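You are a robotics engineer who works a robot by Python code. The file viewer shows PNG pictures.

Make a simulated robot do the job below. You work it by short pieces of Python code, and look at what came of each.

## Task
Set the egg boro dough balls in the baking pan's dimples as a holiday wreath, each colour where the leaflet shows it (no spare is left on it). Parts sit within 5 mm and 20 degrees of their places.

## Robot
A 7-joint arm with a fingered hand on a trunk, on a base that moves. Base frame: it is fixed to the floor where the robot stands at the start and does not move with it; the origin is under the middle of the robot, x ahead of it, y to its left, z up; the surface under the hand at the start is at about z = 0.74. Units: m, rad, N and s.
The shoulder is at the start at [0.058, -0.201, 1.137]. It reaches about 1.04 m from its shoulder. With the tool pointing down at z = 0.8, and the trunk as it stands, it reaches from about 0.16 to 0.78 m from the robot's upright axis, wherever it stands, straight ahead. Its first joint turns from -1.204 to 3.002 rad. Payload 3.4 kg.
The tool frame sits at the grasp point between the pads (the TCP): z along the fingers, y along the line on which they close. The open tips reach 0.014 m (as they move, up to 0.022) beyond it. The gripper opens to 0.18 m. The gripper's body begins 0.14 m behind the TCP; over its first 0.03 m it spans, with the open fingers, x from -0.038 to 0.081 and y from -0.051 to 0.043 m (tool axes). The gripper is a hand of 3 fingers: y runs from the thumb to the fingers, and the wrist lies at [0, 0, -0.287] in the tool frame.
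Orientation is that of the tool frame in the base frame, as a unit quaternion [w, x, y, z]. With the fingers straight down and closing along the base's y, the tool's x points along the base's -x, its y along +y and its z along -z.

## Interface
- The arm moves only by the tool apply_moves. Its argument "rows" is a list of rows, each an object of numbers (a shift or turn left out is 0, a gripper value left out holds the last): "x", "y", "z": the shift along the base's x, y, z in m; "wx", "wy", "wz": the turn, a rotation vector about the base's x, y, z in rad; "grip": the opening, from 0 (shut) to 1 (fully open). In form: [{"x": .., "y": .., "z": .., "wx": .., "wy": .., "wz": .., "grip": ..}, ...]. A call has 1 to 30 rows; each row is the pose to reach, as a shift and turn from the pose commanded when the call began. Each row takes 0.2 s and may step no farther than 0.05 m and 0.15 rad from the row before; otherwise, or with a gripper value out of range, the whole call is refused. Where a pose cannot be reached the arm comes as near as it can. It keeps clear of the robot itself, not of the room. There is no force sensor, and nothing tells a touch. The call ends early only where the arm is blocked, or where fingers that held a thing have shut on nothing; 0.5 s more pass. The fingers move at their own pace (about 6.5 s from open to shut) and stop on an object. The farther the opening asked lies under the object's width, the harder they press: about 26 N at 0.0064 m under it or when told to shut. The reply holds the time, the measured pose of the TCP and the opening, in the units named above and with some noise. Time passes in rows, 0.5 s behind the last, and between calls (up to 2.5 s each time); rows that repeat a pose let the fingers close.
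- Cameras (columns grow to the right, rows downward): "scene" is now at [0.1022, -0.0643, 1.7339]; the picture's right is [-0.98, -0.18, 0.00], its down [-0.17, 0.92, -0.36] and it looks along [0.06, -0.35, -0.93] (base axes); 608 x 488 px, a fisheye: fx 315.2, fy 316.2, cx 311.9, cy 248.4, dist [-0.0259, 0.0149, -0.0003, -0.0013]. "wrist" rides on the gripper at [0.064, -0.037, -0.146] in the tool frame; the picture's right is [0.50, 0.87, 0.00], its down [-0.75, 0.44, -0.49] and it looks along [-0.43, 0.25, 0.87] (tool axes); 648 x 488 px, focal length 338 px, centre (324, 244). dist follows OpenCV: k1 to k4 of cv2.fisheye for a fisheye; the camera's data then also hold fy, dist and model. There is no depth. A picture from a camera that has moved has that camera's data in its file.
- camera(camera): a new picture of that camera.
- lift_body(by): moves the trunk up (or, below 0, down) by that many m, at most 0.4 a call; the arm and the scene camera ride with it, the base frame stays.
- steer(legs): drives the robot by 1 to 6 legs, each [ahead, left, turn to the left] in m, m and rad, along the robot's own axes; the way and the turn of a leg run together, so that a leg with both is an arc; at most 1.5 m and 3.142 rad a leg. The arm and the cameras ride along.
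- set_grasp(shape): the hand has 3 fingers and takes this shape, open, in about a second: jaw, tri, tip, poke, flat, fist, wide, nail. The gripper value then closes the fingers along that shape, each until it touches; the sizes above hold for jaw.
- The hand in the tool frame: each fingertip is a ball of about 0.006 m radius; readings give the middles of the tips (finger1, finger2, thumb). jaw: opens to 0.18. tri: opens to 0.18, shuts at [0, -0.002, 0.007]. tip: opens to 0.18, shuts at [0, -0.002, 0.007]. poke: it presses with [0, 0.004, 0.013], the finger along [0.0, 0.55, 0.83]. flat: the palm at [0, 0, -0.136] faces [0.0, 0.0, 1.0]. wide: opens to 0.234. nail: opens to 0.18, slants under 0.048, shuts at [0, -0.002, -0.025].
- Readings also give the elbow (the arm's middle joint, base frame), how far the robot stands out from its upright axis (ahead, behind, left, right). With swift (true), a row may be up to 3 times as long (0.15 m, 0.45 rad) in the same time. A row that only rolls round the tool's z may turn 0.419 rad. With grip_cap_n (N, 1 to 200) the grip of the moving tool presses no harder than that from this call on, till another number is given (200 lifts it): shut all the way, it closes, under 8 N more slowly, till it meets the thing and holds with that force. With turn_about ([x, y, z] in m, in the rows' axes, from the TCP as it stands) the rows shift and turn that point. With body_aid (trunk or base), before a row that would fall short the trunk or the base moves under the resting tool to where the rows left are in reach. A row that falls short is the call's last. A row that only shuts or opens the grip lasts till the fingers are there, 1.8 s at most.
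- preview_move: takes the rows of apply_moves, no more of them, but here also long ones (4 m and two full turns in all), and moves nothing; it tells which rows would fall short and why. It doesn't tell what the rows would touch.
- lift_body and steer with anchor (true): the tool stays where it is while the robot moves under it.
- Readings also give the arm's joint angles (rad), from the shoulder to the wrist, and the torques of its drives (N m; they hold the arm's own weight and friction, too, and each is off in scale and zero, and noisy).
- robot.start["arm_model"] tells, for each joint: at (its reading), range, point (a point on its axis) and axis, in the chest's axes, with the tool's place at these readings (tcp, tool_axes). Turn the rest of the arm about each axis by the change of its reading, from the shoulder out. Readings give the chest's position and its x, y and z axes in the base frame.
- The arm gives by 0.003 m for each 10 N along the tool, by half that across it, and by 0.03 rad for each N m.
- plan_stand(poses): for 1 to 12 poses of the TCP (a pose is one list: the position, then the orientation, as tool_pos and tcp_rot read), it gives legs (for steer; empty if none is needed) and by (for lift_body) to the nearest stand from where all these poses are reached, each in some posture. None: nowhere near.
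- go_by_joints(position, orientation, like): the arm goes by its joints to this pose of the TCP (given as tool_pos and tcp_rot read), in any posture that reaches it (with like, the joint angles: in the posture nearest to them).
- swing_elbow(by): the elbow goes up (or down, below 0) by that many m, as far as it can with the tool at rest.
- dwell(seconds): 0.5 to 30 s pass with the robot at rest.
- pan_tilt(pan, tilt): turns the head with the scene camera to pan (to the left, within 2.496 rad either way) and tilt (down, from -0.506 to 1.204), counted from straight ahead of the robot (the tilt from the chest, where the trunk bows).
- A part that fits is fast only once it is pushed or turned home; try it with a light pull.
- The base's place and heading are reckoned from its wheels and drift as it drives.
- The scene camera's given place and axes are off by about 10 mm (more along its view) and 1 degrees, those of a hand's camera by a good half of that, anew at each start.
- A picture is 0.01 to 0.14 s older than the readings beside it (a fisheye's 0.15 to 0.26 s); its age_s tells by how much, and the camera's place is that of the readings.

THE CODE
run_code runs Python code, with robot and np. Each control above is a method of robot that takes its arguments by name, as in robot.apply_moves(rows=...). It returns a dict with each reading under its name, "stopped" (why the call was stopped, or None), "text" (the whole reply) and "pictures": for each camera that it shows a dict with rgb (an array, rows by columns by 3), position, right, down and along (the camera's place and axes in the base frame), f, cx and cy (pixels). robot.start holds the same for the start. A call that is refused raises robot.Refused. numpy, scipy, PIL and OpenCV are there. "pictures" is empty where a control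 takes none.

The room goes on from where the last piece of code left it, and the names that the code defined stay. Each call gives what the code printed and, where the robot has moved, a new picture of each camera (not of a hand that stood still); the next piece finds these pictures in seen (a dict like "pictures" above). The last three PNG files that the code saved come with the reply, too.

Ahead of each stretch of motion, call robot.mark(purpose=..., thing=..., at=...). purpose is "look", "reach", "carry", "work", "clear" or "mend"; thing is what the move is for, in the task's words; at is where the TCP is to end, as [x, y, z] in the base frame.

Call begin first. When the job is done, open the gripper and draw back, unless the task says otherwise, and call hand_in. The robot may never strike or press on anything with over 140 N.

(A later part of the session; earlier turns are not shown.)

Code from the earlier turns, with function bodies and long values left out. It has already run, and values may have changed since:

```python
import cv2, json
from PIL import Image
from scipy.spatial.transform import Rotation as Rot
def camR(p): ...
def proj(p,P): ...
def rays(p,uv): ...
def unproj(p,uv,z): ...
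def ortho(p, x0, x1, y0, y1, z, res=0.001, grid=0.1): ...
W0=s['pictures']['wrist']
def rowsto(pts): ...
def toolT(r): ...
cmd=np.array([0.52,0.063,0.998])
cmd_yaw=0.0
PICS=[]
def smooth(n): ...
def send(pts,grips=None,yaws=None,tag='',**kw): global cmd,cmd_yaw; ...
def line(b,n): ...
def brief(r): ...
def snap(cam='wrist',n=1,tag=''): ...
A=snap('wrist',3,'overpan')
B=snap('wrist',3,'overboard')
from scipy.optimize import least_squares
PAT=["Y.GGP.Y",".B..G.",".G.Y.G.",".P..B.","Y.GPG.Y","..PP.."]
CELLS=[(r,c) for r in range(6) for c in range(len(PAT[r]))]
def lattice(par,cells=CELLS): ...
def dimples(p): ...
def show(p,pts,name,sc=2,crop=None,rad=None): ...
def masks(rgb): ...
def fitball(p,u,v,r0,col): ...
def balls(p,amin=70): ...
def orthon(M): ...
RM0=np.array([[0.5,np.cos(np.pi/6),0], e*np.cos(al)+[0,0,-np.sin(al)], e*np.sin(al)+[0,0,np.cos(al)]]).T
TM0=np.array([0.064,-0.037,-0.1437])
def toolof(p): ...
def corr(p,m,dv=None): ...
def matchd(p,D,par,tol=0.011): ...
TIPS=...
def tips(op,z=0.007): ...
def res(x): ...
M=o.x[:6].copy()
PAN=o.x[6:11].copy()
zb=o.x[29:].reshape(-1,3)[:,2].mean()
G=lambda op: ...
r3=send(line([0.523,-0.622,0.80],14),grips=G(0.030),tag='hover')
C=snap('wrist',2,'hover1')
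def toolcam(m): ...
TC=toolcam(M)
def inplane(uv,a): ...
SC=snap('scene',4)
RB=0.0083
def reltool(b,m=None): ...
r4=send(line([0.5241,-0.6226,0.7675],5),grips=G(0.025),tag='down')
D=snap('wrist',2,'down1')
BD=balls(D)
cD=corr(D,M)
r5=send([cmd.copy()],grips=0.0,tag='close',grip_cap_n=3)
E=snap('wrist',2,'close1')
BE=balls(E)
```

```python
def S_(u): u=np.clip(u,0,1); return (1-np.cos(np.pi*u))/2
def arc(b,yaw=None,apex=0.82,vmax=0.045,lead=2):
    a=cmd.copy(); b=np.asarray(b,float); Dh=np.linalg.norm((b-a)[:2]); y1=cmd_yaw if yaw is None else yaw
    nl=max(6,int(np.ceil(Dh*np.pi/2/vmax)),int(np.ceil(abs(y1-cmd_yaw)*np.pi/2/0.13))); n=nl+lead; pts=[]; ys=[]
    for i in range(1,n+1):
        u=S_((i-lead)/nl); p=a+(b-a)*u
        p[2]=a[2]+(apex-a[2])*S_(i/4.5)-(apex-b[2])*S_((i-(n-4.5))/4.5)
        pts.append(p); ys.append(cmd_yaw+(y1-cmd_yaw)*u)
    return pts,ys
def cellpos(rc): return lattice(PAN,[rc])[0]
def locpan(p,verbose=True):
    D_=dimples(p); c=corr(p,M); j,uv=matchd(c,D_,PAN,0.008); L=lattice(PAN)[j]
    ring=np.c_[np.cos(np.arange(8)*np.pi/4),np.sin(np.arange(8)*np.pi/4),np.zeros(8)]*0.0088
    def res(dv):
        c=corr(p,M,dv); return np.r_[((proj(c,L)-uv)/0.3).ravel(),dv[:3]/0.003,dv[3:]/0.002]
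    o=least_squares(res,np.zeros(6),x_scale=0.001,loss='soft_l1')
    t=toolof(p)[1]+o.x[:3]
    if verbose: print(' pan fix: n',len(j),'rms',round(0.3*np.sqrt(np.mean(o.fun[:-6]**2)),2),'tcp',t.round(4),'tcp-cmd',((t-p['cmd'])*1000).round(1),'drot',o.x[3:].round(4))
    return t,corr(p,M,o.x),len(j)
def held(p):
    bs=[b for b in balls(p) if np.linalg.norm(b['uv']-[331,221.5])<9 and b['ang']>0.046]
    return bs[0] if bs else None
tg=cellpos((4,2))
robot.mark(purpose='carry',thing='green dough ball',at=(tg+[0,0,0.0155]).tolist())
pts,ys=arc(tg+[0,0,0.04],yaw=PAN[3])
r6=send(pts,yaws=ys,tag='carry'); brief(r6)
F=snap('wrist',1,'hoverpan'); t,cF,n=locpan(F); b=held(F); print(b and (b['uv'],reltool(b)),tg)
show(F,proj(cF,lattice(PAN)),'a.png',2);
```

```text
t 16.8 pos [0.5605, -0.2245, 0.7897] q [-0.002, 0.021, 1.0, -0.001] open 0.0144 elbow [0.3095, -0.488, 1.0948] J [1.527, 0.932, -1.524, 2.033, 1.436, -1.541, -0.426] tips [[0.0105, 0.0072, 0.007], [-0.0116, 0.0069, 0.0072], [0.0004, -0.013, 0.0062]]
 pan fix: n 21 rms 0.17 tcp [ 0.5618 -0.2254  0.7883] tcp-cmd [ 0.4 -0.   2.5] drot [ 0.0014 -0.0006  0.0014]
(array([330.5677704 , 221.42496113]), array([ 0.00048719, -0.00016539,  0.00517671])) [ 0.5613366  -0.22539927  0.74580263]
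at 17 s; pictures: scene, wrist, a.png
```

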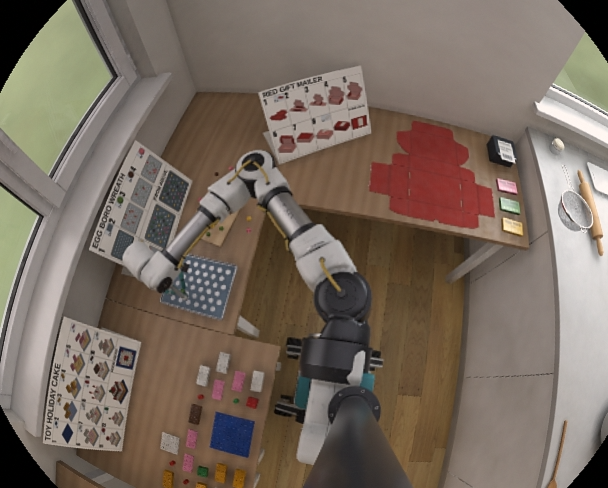

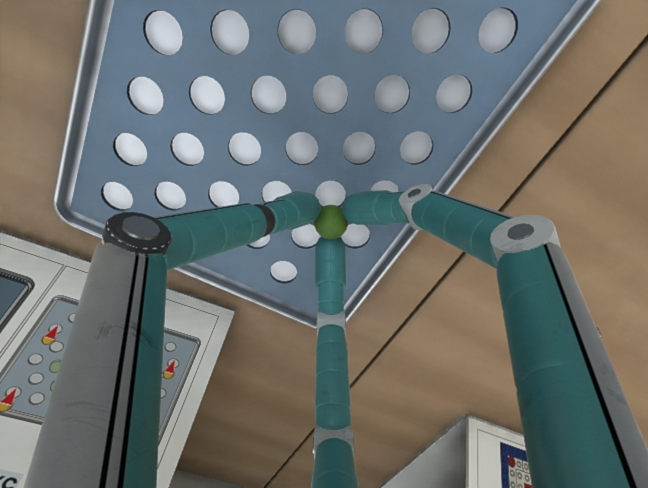

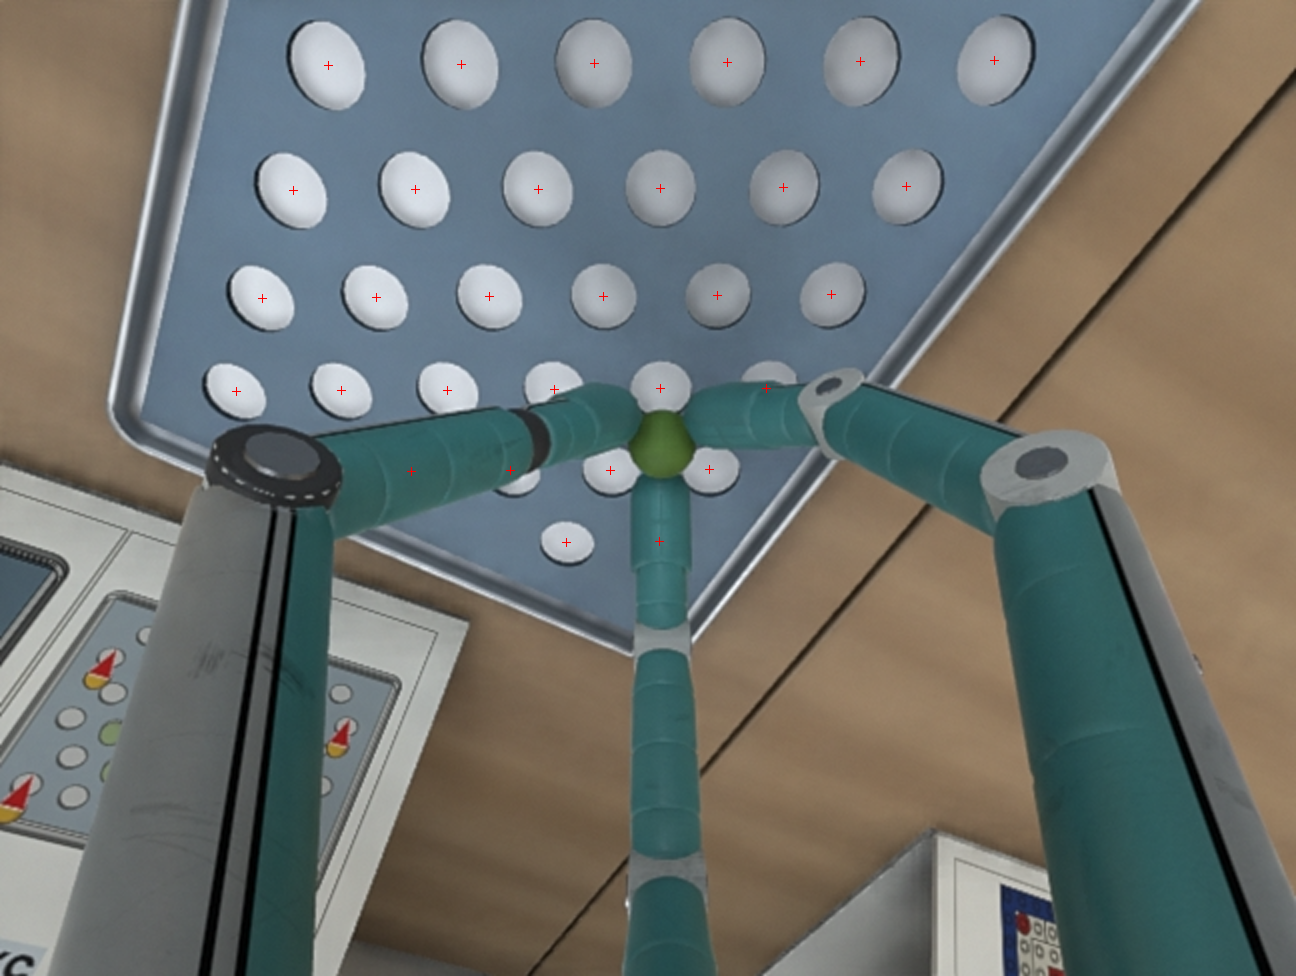

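```python
goal=tg+[0,0,0.0152]
r7=send(line(cmd+goal-t,4),tag='lower'); brief(r7); print(r6['joint torques'],r7['joint torques'])
G1=snap('wrist',1,'lowered'); t,cG,n=locpan(G1); b=held(G1); print(b and (b['uv'],reltool(b)),goal)
show(G1,proj(cG,lattice(PAN)),'a.png',6,(250,150,410,300));
```

```text
t 18.2 pos [0.5611, -0.2243, 0.7614] q [-0.001, 0.023, 1.0, -0.001] open 0.0147 elbow [0.3085, -0.4905, 1.0879] J [1.506, 0.93, -1.569, 2.021, 1.396, -1.485, -0.429] tips [[0.0108, 0.0062, 0.0071], [-0.0116, 0.0069, 0.0072], [0.0004, -0.013, 0.0062]]
[16.21, 0.12, 13.03, 1.58, -0.95, -0.16, 0.1] [14.57, 2.26, 12.39, 2.58, -0.84, -0.18, 0.19]
 pan fix: n 19 rms 0.22 tcp [ 0.5613 -0.2263  0.7599] tcp-cmd [ 0.4 -0.9  1.4] drot [ 0.0043 -0.0009  0.0019]
(array([330.6682016 , 221.18818829]), array([ 0.00142931, -0.00068756,  0.00322958])) [ 0.5613366  -0.22539927  0.76100263]
at 18 s; pictures: scene, wrist, a.png
```

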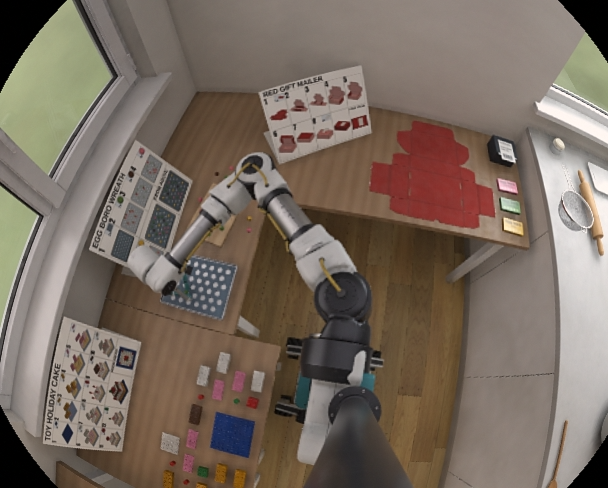

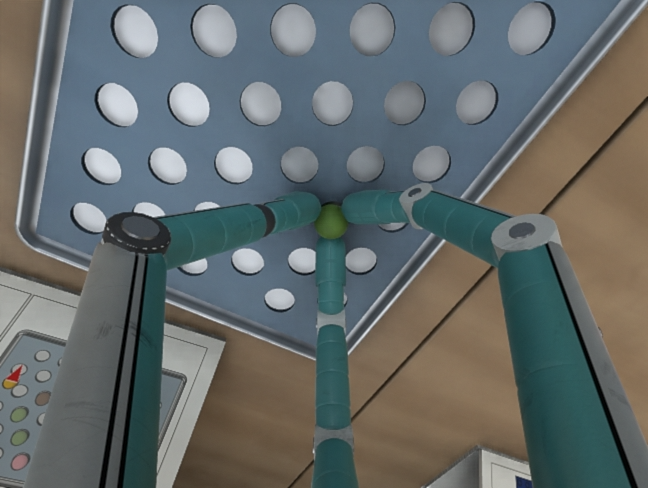

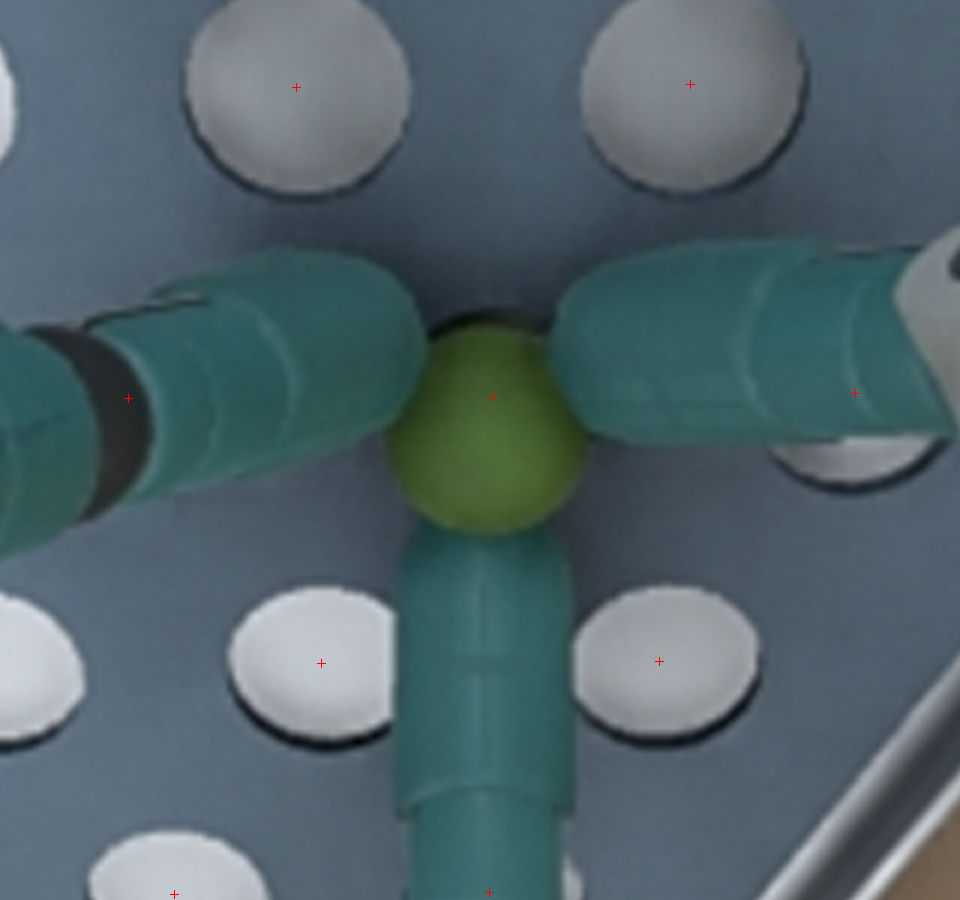

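```python
robot.mark(purpose='clear',thing='green dough ball',at=cmd.tolist())
r8=send([cmd.copy()],grips=G(0.022),tag='open'); brief(r8)
H1=snap('wrist',1,'released'); t,cH,n=locpan(H1)
for b in balls(H1):
    if np.linalg.norm(b['uv']-[330,222])<30:
        d=rays(cH,[b['uv']])[0]; print(b['n'],b['uv'],reltool(b), 'by size',((cH['position']+d*0.0084/np.sin(b['ang'])-tg)*1000).round(1))
        s_=((tg-cH['position'])[:2]@d[:2])/(d[:2]@d[:2]); print('on axis',((cH['position']+d*s_-tg)*1000).round(1))
show(H1,proj(cH,lattice(PAN)),'a.png',6,(250,150,410,300));
```

```text
t 19.5 pos [0.5608, -0.2245, 0.7611] q [-0.001, 0.023, 1.0, -0.001] open 0.0238 elbow [0.3104, -0.4938, 1.0855] J [1.506, 0.932, -1.569, 2.023, 1.396, -1.485, -0.429] tips [[0.0138, 0.0088, 0.0068], [-0.015, 0.0083, 0.0063], [0.0003, -0.0167, 0.0078]]
 pan fix: n 19 rms 0.21 tcp [ 0.561  -0.2265  0.7596] tcp-cmd [ 0.1 -1.1  1.1] drot [ 0.004  -0.0009  0.0017]
58 [329.30875565 220.55677278] [-0.00013678 -0.00049455  0.00693081] by size [ 0.5 -1.1  5. ]
on axis [ 0.6 -1.1  4.7]
at 19 s; pictures: scene, wrist, a.png
```

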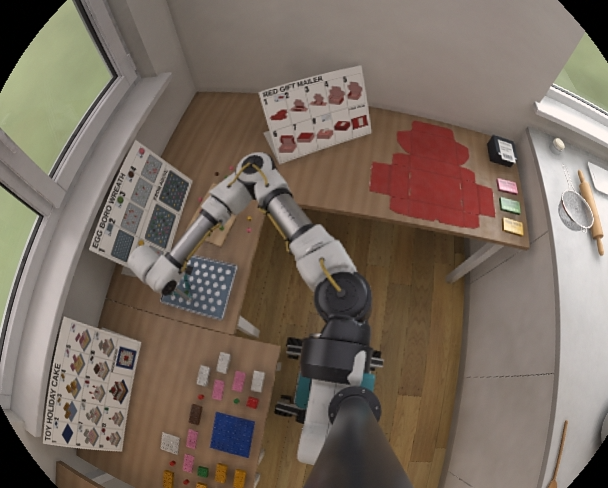

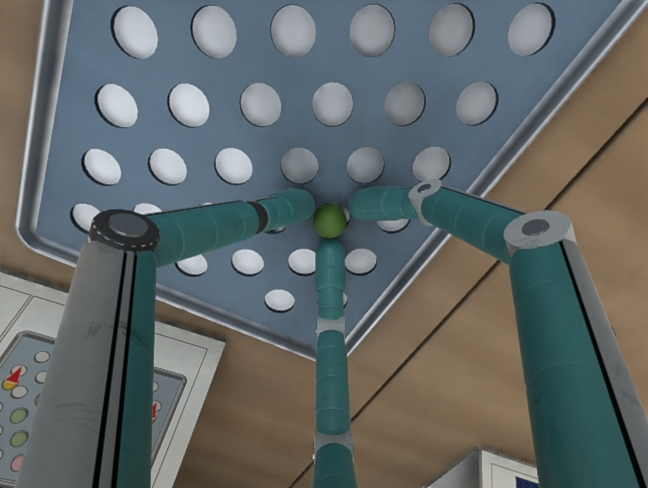

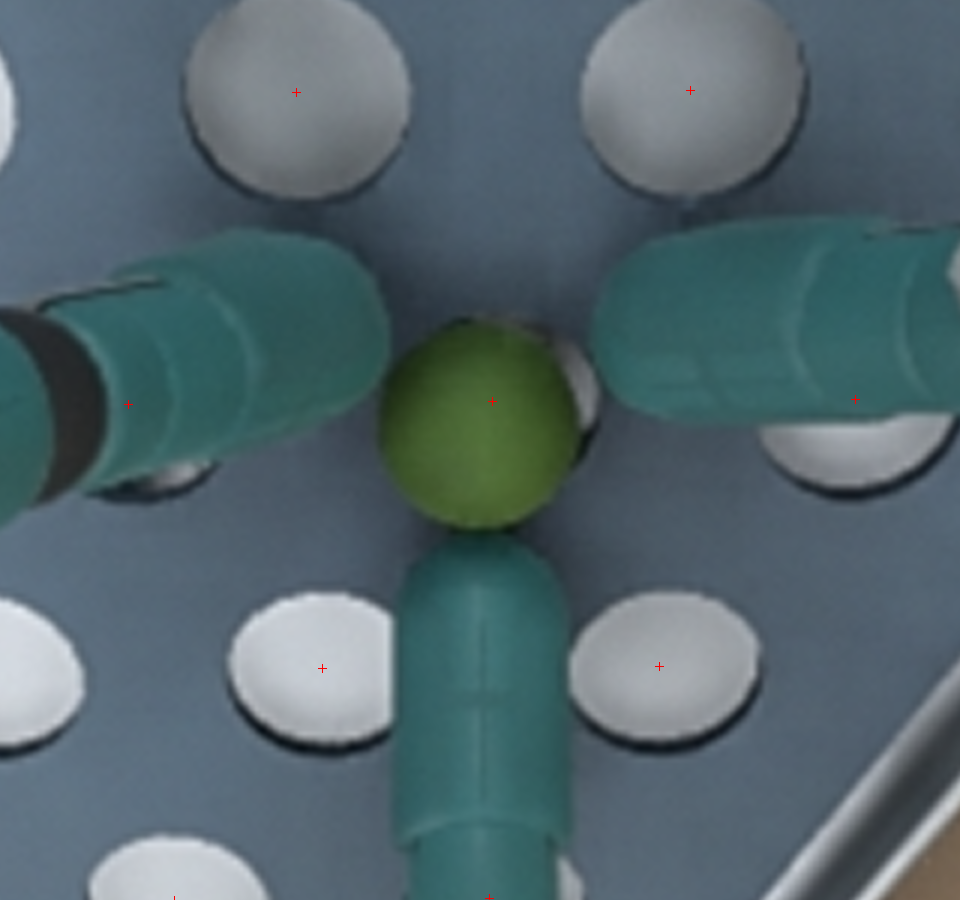

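```python
tA,cA,_=locpan(A); tB,cB2,_=locpan(B)
def panxy(u,v,z):
    a=PAN[3]; return np.c_[PAN[0]+u*np.cos(a)-v*np.sin(a),PAN[1]+u*np.sin(a)+v*np.cos(a),np.full(np.size(u),PAN[2]+z)]
def panview(c,z,res=0.0004,ur=(0.14,-0.14),vr=(0.125,-0.10)):
    U,V=np.meshgrid(np.arange(ur[0],ur[1],-res),np.arange(vr[0],vr[1],-res),indexing='ij')
    uv=np.nan_to_num(proj(c,panxy(U.ravel(),V.ravel(),z)),nan=-9).astype(np.float32)
    return cv2.remap(c['rgb'],uv[:,0].reshape(U.shape),uv[:,1].reshape(U.shape),cv2.INTER_CUBIC)
ims=[]
for c in (cA,cB2,cF,cH):
    im=panview(c,0,0.0001,(0.10,0.08),(-0.04,-0.11))
    for k in range(7): cv2.line(im,(k*100,0),(k*100,20),(255,0,0),1); cv2.putText(im,str(-40-10*k),(k*100+2,32),0,0.45,(255,0,0),1)
    ims.append(im); d=c['position']-[PAN[0],PAN[1],PAN[2]]; a=PAN[3]; print('cam in pan',(d[0]*np.cos(a)+d[1]*np.sin(a)).round(4),(-d[0]*np.sin(a)+d[1]*np.cos(a)).round(4),d[2].round(4))
Image.fromarray(np.vstack(ims)).save('a.png')
ims=[]
for c in (cA,cB2,cF,cH):
    im=panview(c,0,0.0001,(0.15,0.08),(0.08,0.055))
    for k in range(7): cv2.line(im,(0,k*100),(20,k*100),(255,0,0),1); cv2.putText(im,str(150-10*k),(22,k*100+5),0,0.45,(255,0,0),1)
    ims.append(im)
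Image.fromarray(np.hstack(ims)).save('b.png')
```

```text
pan fix: n 39 rms 0.11 tcp [ 0.4886 -0.2988  0.9388] tcp-cmd [-1.4  1.2 -1.2] drot [-0.0007 -0.0017 -0.0004]
 pan fix: n 27 rms 0.08 tcp [ 0.4974 -0.6004  0.9116] tcp-cmd [-2.6 -0.4  1.6] drot [-0.0014  0.     -0.0007]
cam in pan -0.099 -0.0633 0.337
cam in pan -0.0775 -0.3647 0.3098
cam in pan -0.03 0.0154 0.1867
cam in pan -0.0308 0.0137 0.1578
at 19 s; pictures: a.png, b.png
```

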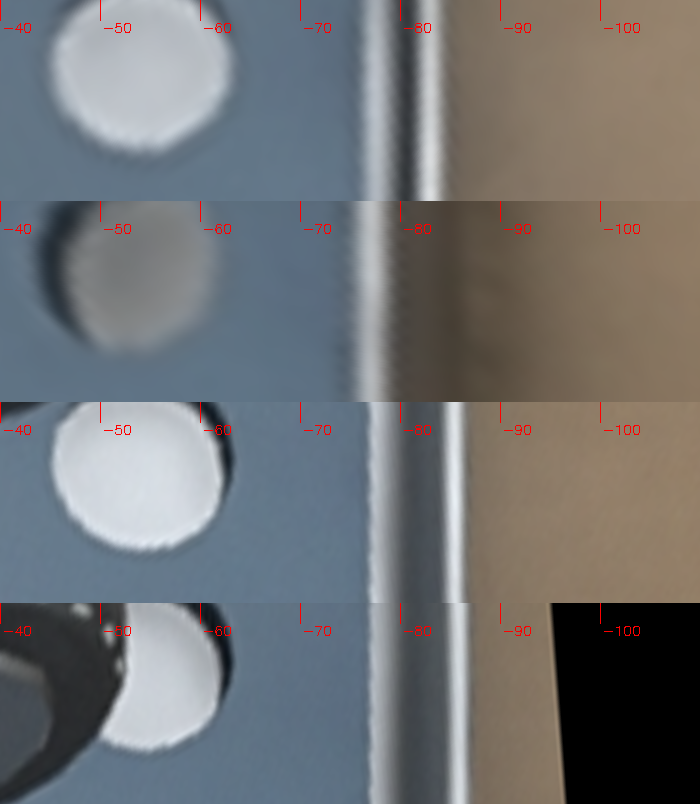

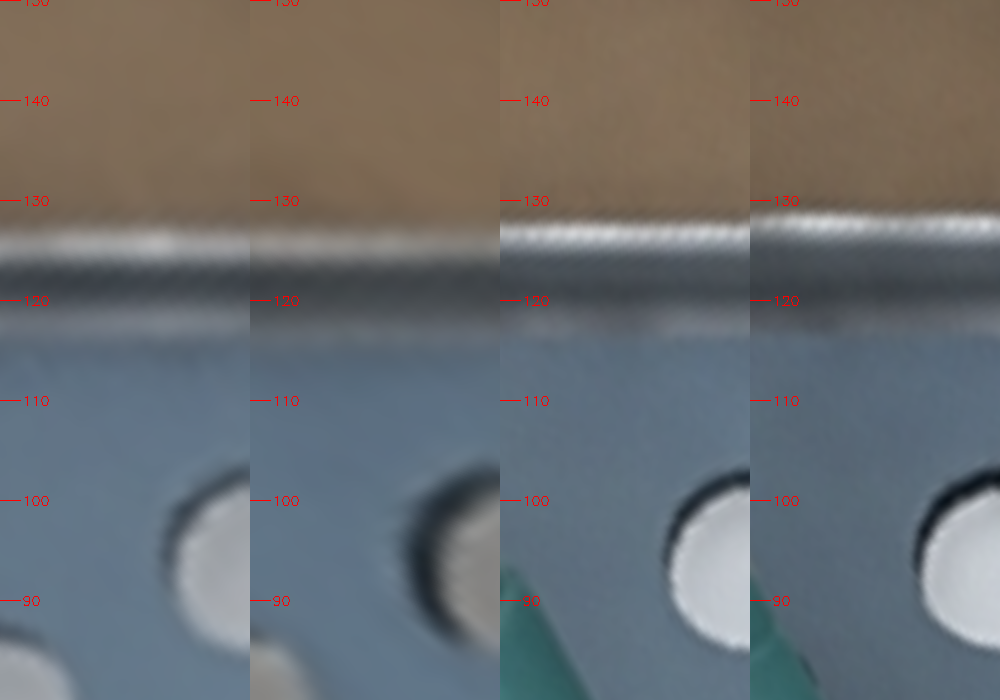

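```python
def tri(cs,uvs):
    A_=np.zeros((3,3)); b_=np.zeros(3)
    for c,uv in zip(cs,uvs):
        d=rays(c,[uv])[0]; Q=np.eye(3)-np.outer(d,d); A_+=Q; b_+=Q@c['position']
    return np.linalg.solve(A_,b_)
print('leaflet icon',tri([cA,cB2],[(169.5,367.5),(426.5,473.5)]).round(4),'leaflet corner',tri([cA,cB2],[(291.5,290),(488,383)]).round(4))
print('board corners',tri([cA,cB2],[(220,67),(498,226.5)]).round(4),tri([cA,cB2],[(137,195),(384,316)]).round(4))
MAP={'G0':(0.5222,-0.6219,.761),'G1':(0.4939,-0.4749,.761),'G2':(0.5219,-0.5145,.761),'G3':(0.5517,-0.5582,.761),'G4':(0.5888,-0.5631,.761),'G5':(0.5364,-0.446,.761),'G6':(0.5745,-0.453,.761),'G7':(0.546,-0.692,.752),
'Y0':(0.45,-0.691,.752),'Y1':(0.408,-0.534,.752),'Y2':(0.5173,-0.5481,.761),'Y3':(0.5453,-0.5904,.761),'Y4':(0.5312,-0.4803,.761),'Y5':(0.6079,-0.4633,.761),
'P0':(0.477,-0.66,.752),'P1':(0.539,-0.74,.752),'P2':(0.3975,-0.4905,.752),'P3':(0.62,-0.585,.752),'P4':(0.5942,-0.5291,.761),'P5':(0.395,-0.673,.752),
'B0':(0.4807,-0.5429,.761),'B1':(0.5672,-0.4905,.761),'B2':(0.592,-0.703,.752)}
MAP={k:np.array(v) for k,v in MAP.items()}
def matchb(c,bs,tol=9):
    out=[]
    for k,P in MAP.items():
        uv=proj(c,P)[0]; cand=[b for b in bs if b['col']==k[0] and b['n']>=40 and np.linalg.norm(b['uv']-uv)<tol]
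        if cand: out.append((k,cand[0]))
    return out
views=[W0,A,B,C,D,F,H1]; OB=[]
for p in views:
    c=corr(p,M); Dd=dimples(p); j,uv=matchd(c,Dd,PAN,0.008) if len(Dd) else ([],np.zeros((0,2)))
    OB.append((j,uv,[m for m in matchb(c,balls(p)) if m[0]!='G0' or p['tag'] in('overboard','hover1','down1')]))
print([(len(o[0]),len(o[2])) for o in OB])
keys=list(MAP); onb=np.array([MAP[k][2]>0.757 for k in keys])
TIPS2=TIPS+[(C,0.030,[(368.5,200.3),(330.5,257.3),(292.3,200.5)])]
def res(x):
    m=x[:6]; par=x[6:11]; zz=x[11:13]; dv=x[13:13+6*len(views)].reshape(-1,6); xy=x[13+6*len(views):].reshape(-1,2)
    Pb=np.c_[xy,np.where(onb,zz[0],zz[1])]; L=lattice(par); out=[]
    for p,d_,(j,uv,mb) in zip(views,dv,OB):
        c=corr(p,m,d_)
        if len(j): out.append(((proj(c,L[j])-uv)/0.4).ravel())
        if mb: out.append(((proj(c,Pb[[keys.index(k) for k,b in mb]])-[b['uv'] for k,b in mb])/0.25).ravel())
    tc=toolcam(m)
    for p,op,uv in TIPS2: out.append(((proj(tc,tips(op))-uv)/1.0).ravel())
    out.append((proj(tc,[[0,0,0.0068]])[0]-[330.7,221.3])/0.5)
    out+=[(dv[:,:3]/0.0008).ravel(),(dv[:,3:]/0.0015).ravel(),m[:3]/0.006,m[3:]/0.01,((xy-[MAP[k][:2] for k in keys])/0.02).ravel()]
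    return np.concatenate(out)
x0=np.r_[M,PAN,0.761,0.752,np.zeros(6*len(views)),np.array([MAP[k][:2] for k in keys]).ravel()]
o=least_squares(res,x0,x_scale=0.001,loss='soft_l1')
print('mount',o.x[:6].round(4),M.round(4)); print('pan',o.x[6:11].round(5),PAN.round(5),'z',o.x[11:13].round(4),'rms',np.sqrt(np.mean(o.fun**2)))
DV=o.x[13:13+6*len(views)].reshape(-1,6)
for p,d_ in zip(views[1:],DV[1:]): print(p['tag'],((toolof(p)[1]+d_[:3]-p['cmd'])*1000).round(1),(toolof(p)[1]+d_[:3]).round(4),d_[3:].round(4))
M=o.x[:6].copy(); PAN=o.x[6:11].copy(); ZB,ZT=o.x[11:13]; TC=toolcam(M)
for k,xy,ob in zip(keys,o.x[13+6*len(views):].reshape(-1,2),onb): MAP[k]=np.r_[xy,ZB if ob else ZT]
print({k:v.round(4).tolist() for k,v in MAP.items()})
cB=corr(B,M,DV[2]); BOARD=unproj(cB,[(334.5,59.5),(498,226.5),(384,316),(224.5,200.5)],ZB-0.0085); print(BOARD.round(4))
```

```text
leaflet icon [ 0.7367 -0.3364  0.8545] leaflet corner [ 0.6707 -0.2458  0.746 ]
board corners [ 0.4824 -0.4107  0.7511] [ 0.637  -0.4434  0.7512]
[(4, 0), (39, 9), (27, 20), (0, 17), (0, 15), (21, 0), (19, 0)]
mount [-0.0019 -0.0021 -0.     -0.0054 -0.0023  0.0034] [-0.0016 -0.0015 -0.0002 -0.0049 -0.0062  0.005 ]
pan [ 0.52749 -0.27682  0.74679 -0.03897  0.03116] [ 0.52801 -0.27797  0.7458  -0.04146  0.03112] z [0.7616 0.7495] rms 0.4308140890100731
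overpan [-1.6  1.5  0. ] [ 0.4884 -0.2985  0.94  ] [ 0.0008 -0.0006 -0.0009]
overboard [-1.9  0.2  2. ] [ 0.4981 -0.5998  0.912 ] [-0.0012 -0.0004 -0.0003]
hover1 [-1.3  1.6  1.6] [ 0.5217 -0.6204  0.8016] [-0.0006  0.0003 -0.0004]
down1 [-1.5  1.1  0.4] [ 0.5226 -0.6215  0.7679] [0.0003 0.0015 0.0002]
hoverpan [-0.3  1.3  3.9] [ 0.5611 -0.2241  0.7897] [ 0.0001 -0.0006  0.0006]
released [-0.6  0.3  2.3] [ 0.5603 -0.2251  0.7608] [ 0.0009 -0.0007  0.0008]
{'G0': [0.5228, -0.6211, 0.7616], 'G1': [0.494, -0.4739, 0.7616], 'G2': [0.5222, -0.5136, 0.7616], 'G3': [0.5521, -0.5573, 0.7616], 'G4': [0.5892, -0.5621, 0.7616], 'G5': [0.5365, -0.4448, 0.7616], 'G6': [0.5748, -0.4518, 0.7616], 'G7': [0.5469, -0.6931, 0.7495], 'Y0': [0.4506, -0.6912, 0.7495], 'Y1': [0.4077, -0.5325, 0.7495], 'Y2': [0.5176, -0.5473, 0.7616], 'Y3': [0.5457, -0.5895, 0.7616], 'Y4': [0.5313, -0.4793, 0.7616], 'Y5': [0.6081, -0.4619, 0.7616], 'P0': [0.4779, -0.6593, 0.7495], 'P1': [0.5405, -0.7401, 0.7495], 'P2': [0.3972, -0.4884, 0.7495], 'P3': [0.6219, -0.583, 0.7495], 'P4': [0.5945, -0.528, 0.7616], 'P5': [0.395, -0.673, 0.7495], 'B0': [0.481, -0.5421, 0.7616], 'B1': [0.5675, -0.4894, 0.7616], 'B2': [0.592, -0.703, 0.7495]}
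[[ 0.4373 -0.6283  0.7531]
 [ 0.4825 -0.4109  0.7531]
 [ 0.6363 -0.4428  0.7531]
 [ 0.592  -0.6594  0.7531]]
at 19 s; pictures: none, as the robot has not moved
```

```python
RB=0.00845
def fingers(c,yaw,op):
    # c: point between the tips; returns spheres
    out=[]
    for a in (np.pi/6,5*np.pi/6,-np.pi/2):
        e=np.array([np.cos(a+yaw),np.sin(a+yaw),0])
        for s_,ro,rad in ((0,0,.0065),(.004,.001,.0075),(.008,.001,.0075),(.012,.001,.0075),(.018,.001,.0075)):
            out.append(np.r_[c+e*(op/2+0.006+ro+s_*0.59)+[0,0,s_*0.81],rad])
    return np.array(out)
def boarddist(P):
    d=np.array([-cv2.pointPolygonTest((BOARD[:,:2]*1000).astype(np.float32),(float(p[0]*1000),float(p[1]*1000)),True)/1000 for p in P])
    return np.hypot(np.maximum(d,0),np.maximum(P[:,2]-BOARD[0,2],0))
def clear_pick(k,yaw,others,op=0.024):
    Fs=fingers(MAP[k],yaw,op); c=min((np.linalg.norm(Fs[:,:3]-MAP[j],axis=1)-Fs[:,3]-RB).min() for j in others if j!=k)
    if MAP[k][2]<0.755: c=min(c,(boarddist(Fs[:,:3])-Fs[:,3]).min())
    return c
def clear_place(rc,yaw,filled,op=0.022):
    Fs=fingers(cellpos(rc)+[0,0,0.008],yaw,op); c=1
    for j in filled: c=min(c,(np.linalg.norm(Fs[:,:3]-(cellpos(j)+[0,0,0.006]),axis=1)-Fs[:,3]-RB).min())
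    d=Fs[:,:3]-PAN[:3]; a=PAN[3]; u=d[:,0]*np.cos(a)+d[:,1]*np.sin(a); v=-d[:,0]*np.sin(a)+d[:,1]*np.cos(a)-0.0135
    g=np.maximum(np.minimum(0.118-np.abs(u),0.092-np.abs(v)),0)
    return min(c,(np.hypot(g,np.maximum(d[:,2]-0.0065,0))-Fs[:,3]).min())
SEQ=[('G1',(4,4)),('G6',(2,1)),('G5',(2,5)),('G2',(1,4)),('G4',(0,2)),('G3',(0,3)),
('B1',(1,1)),('B0',(3,4)),
('P4',(3,1)),('P2',(4,3)),('P0',(5,2)),('P5',(5,3)),('P1',(0,4)),
('Y1',(0,6)),('Y4',(4,6)),('Y2',(2,3)),('Y5',(4,0)),('Y3',(0,0))]
assert all(PAT[r][c]==k[0] for k,(r,c) in SEQ) and len(set(rc for k,rc in SEQ)|{(4,2)})==19
LEFT=[k for k in MAP if k!='G0']; FILLED=[(4,2)]; del MAP['G0']
YS=PAN[3]+np.radians(np.arange(-70,71,5.0)); costs=[]; cl=[]; left=list(LEFT); filled=list(FILLED)
for k,rc in SEQ:
    cl.append(np.array([clear_pick(k,y,left) for y in YS])); left.remove(k)
    cl.append(np.array([clear_place(rc,y,filled) for y in YS])); filled.append(rc)
cost=lambda c: np.maximum(0,5.5-c*1000)**2*6
T=np.degrees(np.abs(YS[:,None]-YS[None])); acc=np.degrees(np.abs(YS-cmd_yaw))+cost(cl[0]); bk=[]
for c in cl[1:]:
    m=acc[None,:]+T; bk.append(m.argmin(1)); acc=m.min(1)+cost(c)+0.02*np.degrees(np.abs(YS))
idx=[acc.argmin()]
for b in bk[::-1]: idx.append(b[idx[-1]])
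idx=idx[::-1]; PLAN=[]
for i,(k,rc) in enumerate(SEQ):
    a,b=idx[2*i],idx[2*i+1]; PLAN.append((k,YS[a],rc,YS[b]))
    print(k,'yaw',round(np.degrees(YS[a]-PAN[3])),'cl %.1f (at 0: %.1f, best %.1f)'%(cl[2*i][a]*1e3,cl[2*i][14]*1e3,cl[2*i].max()*1e3),'|',rc,'yaw',round(np.degrees(YS[b]-PAN[3])),'cl %.1f (at 0: %.1f, best %.1f)'%(cl[2*i+1][b]*1e3,cl[2*i+1][14]*1e3,cl[2*i+1].max()*1e3))
```

```text
G1 yaw 0 cl 8.1 (at 0: 8.1, best 11.0) | (4, 4) yaw 0 cl 27.5 (at 0: 27.5, best 29.4)
G6 yaw 45 cl 3.9 (at 0: 0.4, best 3.9) | (2, 1) yaw 30 cl 36.9 (at 0: 27.3, best 36.9)
G5 yaw 30 cl 6.0 (at 0: -2.7, best 14.2) | (2, 5) yaw 25 cl 21.8 (at 0: 27.3, best 36.9)
G2 yaw 25 cl 1.6 (at 0: -3.5, best 4.7) | (1, 4) yaw 15 cl 6.8 (at 0: 1.8, best 12.0)
G4 yaw -5 cl 5.7 (at 0: 3.9, best 9.4) | (0, 2) yaw 50 cl 4.9 (at 0: -1.2, best 7.6)
G3 yaw 50 cl 6.0 (at 0: -3.9, best 9.6) | (0, 3) yaw 50 cl 4.9 (at 0: -1.2, best 4.9)
B1 yaw 50 cl 7.1 (at 0: 1.6, best 16.3) | (1, 1) yaw 0 cl 1.8 (at 0: 1.8, best 1.8)
B0 yaw 0 cl 7.5 (at 0: 7.5, best 16.1) | (3, 4) yaw 0 cl 1.8 (at 0: 1.8, best 1.8)
P4 yaw 0 cl 30.1 (at 0: 30.1, best 36.4) | (3, 1) yaw 0 cl 1.8 (at 0: 1.8, best 1.8)
P2 yaw 0 cl 7.6 (at 0: 7.6, best 23.3) | (4, 3) yaw 0 cl 1.8 (at 0: 1.8, best 1.8)
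P0 yaw -10 cl 3.1 (at 0: 0.4, best 3.1) | (5, 2) yaw 0 cl 1.8 (at 0: 1.8, best 1.8)
P5 yaw 0 cl 29.0 (at 0: 29.0, best 29.0) | (5, 3) yaw 0 cl 1.8 (at 0: 1.8, best 1.8)
P1 yaw 0 cl 21.4 (at 0: 21.4, best 23.3) | (0, 4) yaw -70 cl 4.9 (at 0: -1.2, best 4.9)
Y1 yaw -45 cl 14.4 (at 0: 20.4, best 27.7) | (0, 6) yaw -45 cl 3.7 (at 0: -1.2, best 3.7)
Y4 yaw -25 cl 28.2 (at 0: 27.0, best 45.1) | (4, 6) yaw -25 cl 6.2 (at 0: 0.9, best 7.6)
Y2 yaw 0 cl 18.7 (at 0: 18.7, best 28.0) | (2, 3) yaw 0 cl 14.3 (at 0: 14.3, best 20.5)
Y5 yaw 0 cl 80.5 (at 0: 80.5, best 96.7) | (4, 0) yaw 25 cl 6.2 (at 0: 0.9, best 7.6)
Y3 yaw 25 cl 49.8 (at 0: 41.2, best 53.3) | (0, 0) yaw 45 cl 3.7 (at 0: -1.2, best 3.7)
at 19 s; pictures: none, as the robot has not moved
```

```python
import random, time
YS=PAN[3]+np.radians(np.arange(-75,76,5.0)); T=np.degrees(np.abs(YS[:,None]-YS[None]))
PP={}
for k in MAP:
    Fs=np.array([fingers(MAP[k],y,0.023) for y in YS])
    for j in MAP:
        if j!=k: PP[k,j]=(np.linalg.norm(Fs[...,:3]-MAP[j],axis=2)-Fs[...,3]-RB).min(1)
    PP[k,k]=np.array([(boarddist(f[:,:3])-f[:,3]).min() for f in Fs]) if MAP[k][2]<0.755 else np.ones(len(YS))
cells=[rc for rc in CELLS if PAT[rc[0]][rc[1]]!='.']; PC={}
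for rc in cells:
    for j in cells: PC[rc,j]=np.array([clear_place(rc,y,[] if j==rc else [j],0.021) for y in YS]) if j==rc or np.linalg.norm(cellpos(j)-cellpos(rc))<0.06 else np.ones(len(YS))
CP={rc:cellpos(rc) for rc in cells}
def evalseq(ks,rcs,full=False):
    left=list(LEFT); filled=list(FILLED); cl=[]; trav=0; p=cmd
    for k,rc in zip(ks,rcs):
        cl.append(np.min([PP[k,j] for j in left],0)); left.remove(k); filled.append(rc); cl.append(np.min([PC[rc,j] for j in filled],0))
        trav+=np.linalg.norm(MAP[k]-p)+np.linalg.norm(MAP[k]-CP[rc]); p=CP[rc]
    acc=np.degrees(np.abs(YS-cmd_yaw))+cost(cl[0]); bk=[]
    for c in cl[1:]:
        m=acc[None,:]+T+T**2*0.003; bk.append(m.argmin(1)); acc=m.min(1)+cost(c)+0.04*np.degrees(np.abs(YS))
    if not full: return acc.min()+trav*100
    idx=[acc.argmin()]
    for b in bk[::-1]: idx.append(b[idx[-1]])
    return idx[::-1],cl
ks=[k for k,_ in SEQ]; rcs=[rc for _,rc in SEQ]; cur=best=evalseq(ks,rcs); bs=(ks,rcs); random.seed(1); N=6000
for it in range(N):
    i=random.randrange(18); j=random.choice([j for j in range(18) if ks[j][0]==ks[i][0] and j!=i]); k2,r2_=list(ks),list(rcs); m=random.random()
    if m<0.7: k2[i],k2[j]=k2[j],k2[i]
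    if m>0.35: r2_[i],r2_[j]=r2_[j],r2_[i]
    c=evalseq(k2,r2_)
    if c<cur or random.random()<np.exp((cur-c)/(20*(1-it/N)+0.1)):
        ks,rcs,cur=k2,r2_,c
        if c<best: best,bs=c,(k2,r2_)
ks,rcs=bs; idx,cl=evalseq(ks,rcs,True); PLAN=[]; print(best)
for i,(k,rc) in enumerate(zip(ks,rcs)):
    a,b=idx[2*i],idx[2*i+1]; PLAN.append((k,YS[a],rc,YS[b]))
    print(i,k,'yaw',round(np.degrees(YS[a]-PAN[3])),'cl %.1f'%(cl[2*i][a]*1e3),'|',rc,PAT[rc[0]][rc[1]],'yaw',round(np.degrees(YS[b]-PAN[3])),'cl %.1f'%(cl[2*i+1][b]*1e3))
```

```text
1725.4312034039986
0 G4 yaw -5 cl 5.9 | (4, 4) G yaw -5 cl 31.4
1 G1 yaw -5 cl 6.4 | (1, 4) G yaw -20 cl 22.3
2 G2 yaw -40 cl 4.9 | (2, 5) G yaw -40 cl 8.5
3 G3 yaw -50 cl 6.2 | (0, 3) G yaw -60 cl 7.9
4 G6 yaw -75 cl 4.0 | (0, 2) G yaw -50 cl 5.1
5 G5 yaw -40 cl 5.2 | (2, 1) G yaw -25 cl 24.5
6 B1 yaw -15 cl 6.5 | (1, 1) B yaw 0 cl 2.0
7 B0 yaw 0 cl 7.6 | (3, 4) B yaw 0 cl 2.0
8 P5 yaw 5 cl 28.2 | (5, 3) P yaw 10 cl 5.1
9 P1 yaw 5 cl 21.4 | (3, 1) P yaw 0 cl 2.0
10 P4 yaw 0 cl 30.4 | (5, 2) P yaw -10 cl 5.1
11 P0 yaw -10 cl 3.3 | (4, 3) P yaw 0 cl 2.0
12 P2 yaw 20 cl 6.1 | (0, 4) P yaw 50 cl 5.1
13 Y3 yaw 45 cl 24.9 | (0, 0) Y yaw 45 cl 4.0
14 Y5 yaw 40 cl 35.9 | (4, 0) Y yaw 40 cl 5.2
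15 Y4 yaw 40 cl 40.9 | (2, 3) Y yaw 45 cl 16.4
16 Y2 yaw 55 cl 71.3 | (0, 6) Y yaw 75 cl 4.0
17 Y1 yaw 75 cl 14.8 | (4, 6) Y yaw 75 cl 4.0
at 19 s; pictures: none, as the robot has not moved
```

```python
NAME={'G':'green','B':'brown','P':'pink','Y':'yellow'}
def locballs(p,verbose=True):
    bs=balls(p); mb=matchb(corr(p,M),bs,12); P=np.array([MAP[k] for k,b in mb]); uv=np.array([b['uv'] for k,b in mb])
    w=np.array([20. if k in UNSURE else 0.3 for k,b in mb])[:,None]
    dist=np.array([RAD[k[0]]/np.sin(b['ang']) for k,b in mb])
    def res(dv):
        c=corr(p,M,dv); return np.r_[((proj(c,P)-uv)/w).ravel(),(np.linalg.norm(P-c['position'],axis=1)-dist)/(0.003*w[:,0]/0.3),dv[:3]/0.0015,dv[3:]/0.0015]
    o=least_squares(res,np.zeros(6),x_scale=0.001,loss='soft_l1'); t=toolof(p)[1]+o.x[:3]; c=corr(p,M,o.x)
    meas={k:unproj(c,[b['uv']],MAP[k][2])[0] for k,b in mb}
    if verbose: print(' ball fix: n',len(mb),'tcp',t.round(4),'tcp-cmd',((t-p['cmd'])*1000).round(1),'moved>1mm',{k:((v-MAP[k])[:2]*1000).round(1).tolist() for k,v in meas.items() if np.linalg.norm(v-MAP[k])>0.001})
    return t,c,meas,dict(mb)
UNSURE={'P5','B2'}; RAD={'G':0.00838,'Y':0.00834,'P':0.0084,'B':0.0083}
def reach(i):
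    k,yw,rc,yp=PLAN[i]; P=MAP[k]
    robot.mark(purpose='reach',thing=NAME[k[0]]+' dough ball',at=(P+[0,0,0.007]).tolist())
    pts,ys=arc(P+[0.001,-0.001,0.030],yaw=yw)
    r=send(pts,yaws=ys,tag='reach'); assert not r['stopped']
    p=snap('wrist',1,'hover'+k); t,c,meas,mb=locballs(p); assert k in meas
    R_=np.linalg.norm(meas[k]-c['position'])*np.sin(mb[k]['ang'])
    d=meas[k]+[0,0,0.0073]-t; print(k,'delta',(d*1000).round(1),'R',round(R_*1000,2),'open',r['opening'],'elbow',r['elbow'],'J7',r['joint angles'][6])
    return d
def down(d):
    assert np.linalg.norm(d[:2])<0.009 and -0.03<d[2]<-0.018
    pts=[cmd+np.r_[d[:2]*S_(j/2),d[2]*S_(j/4)] for j in range(1,5)]
    r=send(pts,tag='down'); assert not r['stopped']
    p=snap('wrist',1,'down'); b=held(p); print(' before closing',b and (b['uv'].round(1),reltool(b).round(4))); return b
def close():
    r=send([cmd.copy()],grips=0.0,tag='close',grip_cap_n=3); print(' closed',r['opening']); assert 0.011<r['opening']<0.018 and not r['stopped']
def carry(i):
    k,yw,rc,yp=PLAN[i]; tg=cellpos(rc); MAP.pop(k,None)
    robot.mark(purpose='carry',thing=NAME[k[0]]+' dough ball',at=(tg+[0,0,0.0145]).tolist())
    pts,ys=arc(tg+[0.0005,-0.0005,0.035],yaw=yp)
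    r=send(pts,yaws=ys,tag='carry'); assert not r['stopped'] and r['opening']>0.011
    p=snap('wrist',1,'hoverpan'); t,c,n=locpan(p); b=held(p); assert n>=4
    d=tg+[0,0,0.0152]-t; print(rc,'delta',(d*1000).round(1),'held',b and (b['col'],b['uv'].round(1)),'elbow',r['elbow']); return d
def lower(i,d):
    assert np.linalg.norm(d[:2])<0.006 and -0.029<d[2]<-0.016
    pts=[cmd+np.r_[d[:2]*S_(j/2),d[2]*S_(j/4)] for j in range(1,5)]
    r=send(pts,tag='lower'); assert not r['stopped']
    p=snap('wrist',1,'lowered'); t,c,n=locpan(p,False); e=t-cellpos(PLAN[i][2]); print(' lowered: tcp-dimple',(e*1000).round(1),n); return e
def checkpan(p):
    t,c,n=locpan(p,False); L=lattice(PAN); out={}
    for b in balls(p):
        P=unproj(c,[b['uv']],PAN[2]+0.0052)[0]; d=np.linalg.norm((L-P)[:,:2],axis=1); j=d.argmin()
        if d[j]<0.02 and b['n']>=35: out[CELLS[j]]=(b['col'],((P-L[j])[:2]*1000).round(1).tolist())
    print(' pan:',out); return out
def release(i,op=0.022):
    k,yw,rc,yp=PLAN[i]
    robot.mark(purpose='clear',thing=NAME[k[0]]+' dough ball',at=cmd.tolist())
    r=send([cmd.copy()],grips=G(op),tag='open'); FILLED.append(rc); print(' opened',r['opening'])
    return checkpan(snap('wrist',1,'released'))
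d=reach(0); b=down(d)
```

```text
ball fix: n 12 tcp [ 0.5911 -0.5628  0.7942] tcp-cmd [0.8 0.4 2.6] moved>1mm {'B2': [0.9, -3.5]}
G4 delta [ -1.8   0.6 -25.3] R 8.33 open 0.0205 elbow [0.219, -0.5518, 1.1164] J7 -1.185
 before closing (array([330.2, 223.5]), array([-0.0018,  0.0009,  0.0081]))
at 24 s; pictures: scene, wrist
```

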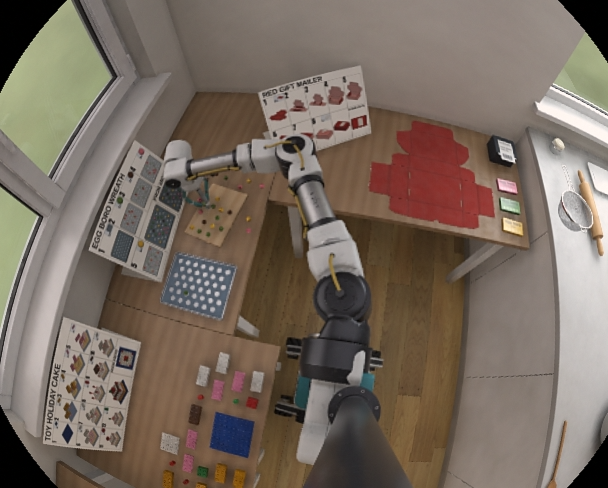

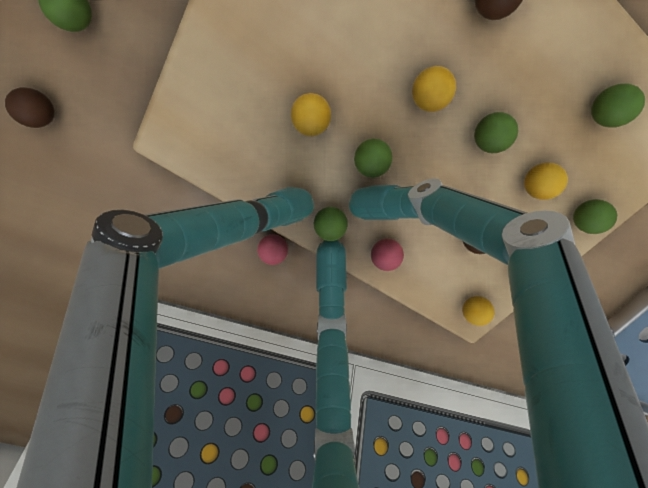

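```python
t,c,meas,mb=locballs(PICS[-1]); print((t-meas['G4'])*1000)
p=snap('wrist',1,'settled'); t,c,meas,mb=locballs(p); print((t-meas['G4'])*1000)
MAP['B2']=meas.get('B2',MAP['B2']); UNSURE.discard('B2')
close(); d=carry(0)
```

```text
ball fix: n 13 tcp [ 0.5883 -0.5623  0.7676] tcp-cmd [-0.1  0.2  1.3] moved>1mm {'B2': [1.0, -3.6]}
[-0.95882321 -0.18955403  5.94993917]
 ball fix: n 13 tcp [ 0.5883 -0.5623  0.7675] tcp-cmd [-0.1  0.2  1.2] moved>1mm {'B2': [1.0, -3.5]}
[-0.95150436 -0.20002195  5.91891663]
 closed 0.013
 pan fix: n 22 rms 0.15 tcp [ 0.4981 -0.2222  0.7822] tcp-cmd [-0.9 -0.   0.4] drot [ 0.0008 -0.001  -0.0011]
(4, 4) delta [  0.4   0.5 -20.2] held ('G', array([330.1, 222.8])) elbow [0.2804, -0.5137, 1.0942]
at 29 s; pictures: scene, wrist
```

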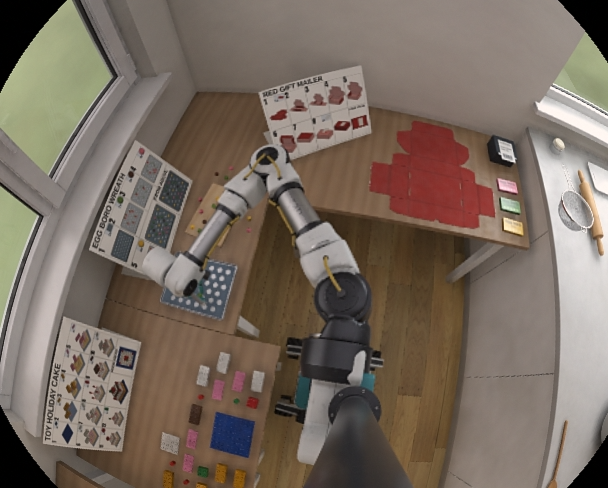

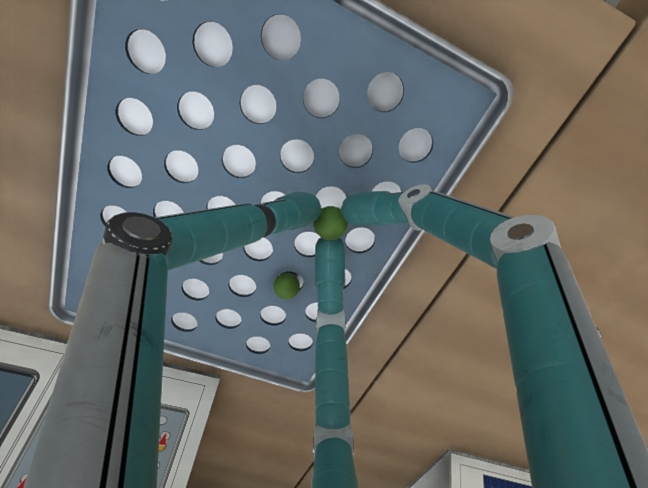

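```python
p=snap('wrist',2,'chk'); checkpan(p); t,c,n=locpan(p); checkpan(H1)
show(p,proj(c,lattice(PAN)),'a.png',8,(220,230,380,330));
for b in balls(p):
    if b['col']=='G':
        dd=rays(c,[b['uv']])[0]; print(b['uv'],b['n'],((c['position']+dd*RAD['G']/np.sin(b['ang'])-cellpos((4,2)))*1000).round(1))
```

```text
pan: {(4, 2): ('G', [0.6, -1.4])}
 pan fix: n 22 rms 0.16 tcp [ 0.4981 -0.2222  0.7822] tcp-cmd [-0.9 -0.   0.4] drot [ 0.0008 -0.0009 -0.0011]
 pan: {(4, 2): ('G', [0.4, -1.2])}
[330.0719199 222.7136955] 25 [-61.8   2.   28.9]
[286.11500399 285.57567254] 57 [ 1.6 -1.2  3.8]
at 29 s; pictures: a.png
```

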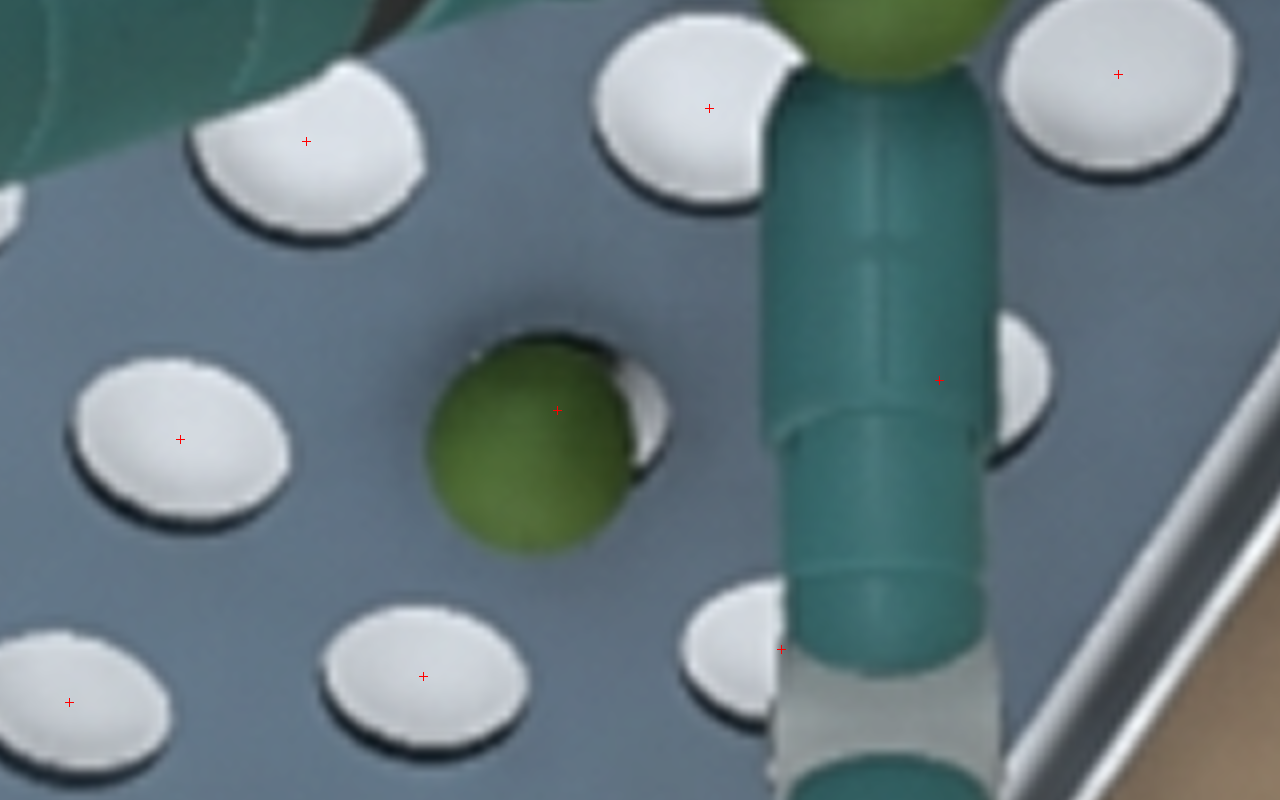

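```python
e=lower(0,d); assert np.linalg.norm(e[:2])<0.0025 and e[2]<0.0175
release(0)
d=reach(1); b=down(d)
t,c,meas,mb=locballs(PICS[-1]); print((t-meas[PLAN[1][0]])*1000)
```

```text
lowered: tcp-dimple [-0.8  0.1 15.7] 21
 opened 0.0214
 pan: {(4, 4): ('G', [0.1, 1.3]), (4, 2): ('G', [0.6, -1.4])}
 ball fix: n 9 tcp [ 0.4934 -0.4759  0.7919] tcp-cmd [-1.6 -1.   0.3] moved>1mm {}
G1 delta [  0.6   2.  -23. ] R 8.35 open 0.0218 elbow [0.1418, -0.5796, 1.1237] J7 -0.871
 before closing (array([328.8, 219.2]), array([-0.0008, -0.0005,  0.0098]))
 ball fix: n 8 tcp [ 0.494  -0.473   0.7697] tcp-cmd [-1.6 -0.1  1.1] moved>1mm {}
[0.02191829 0.9293828  8.10541348]
at 35 s; pictures: scene, wrist
```

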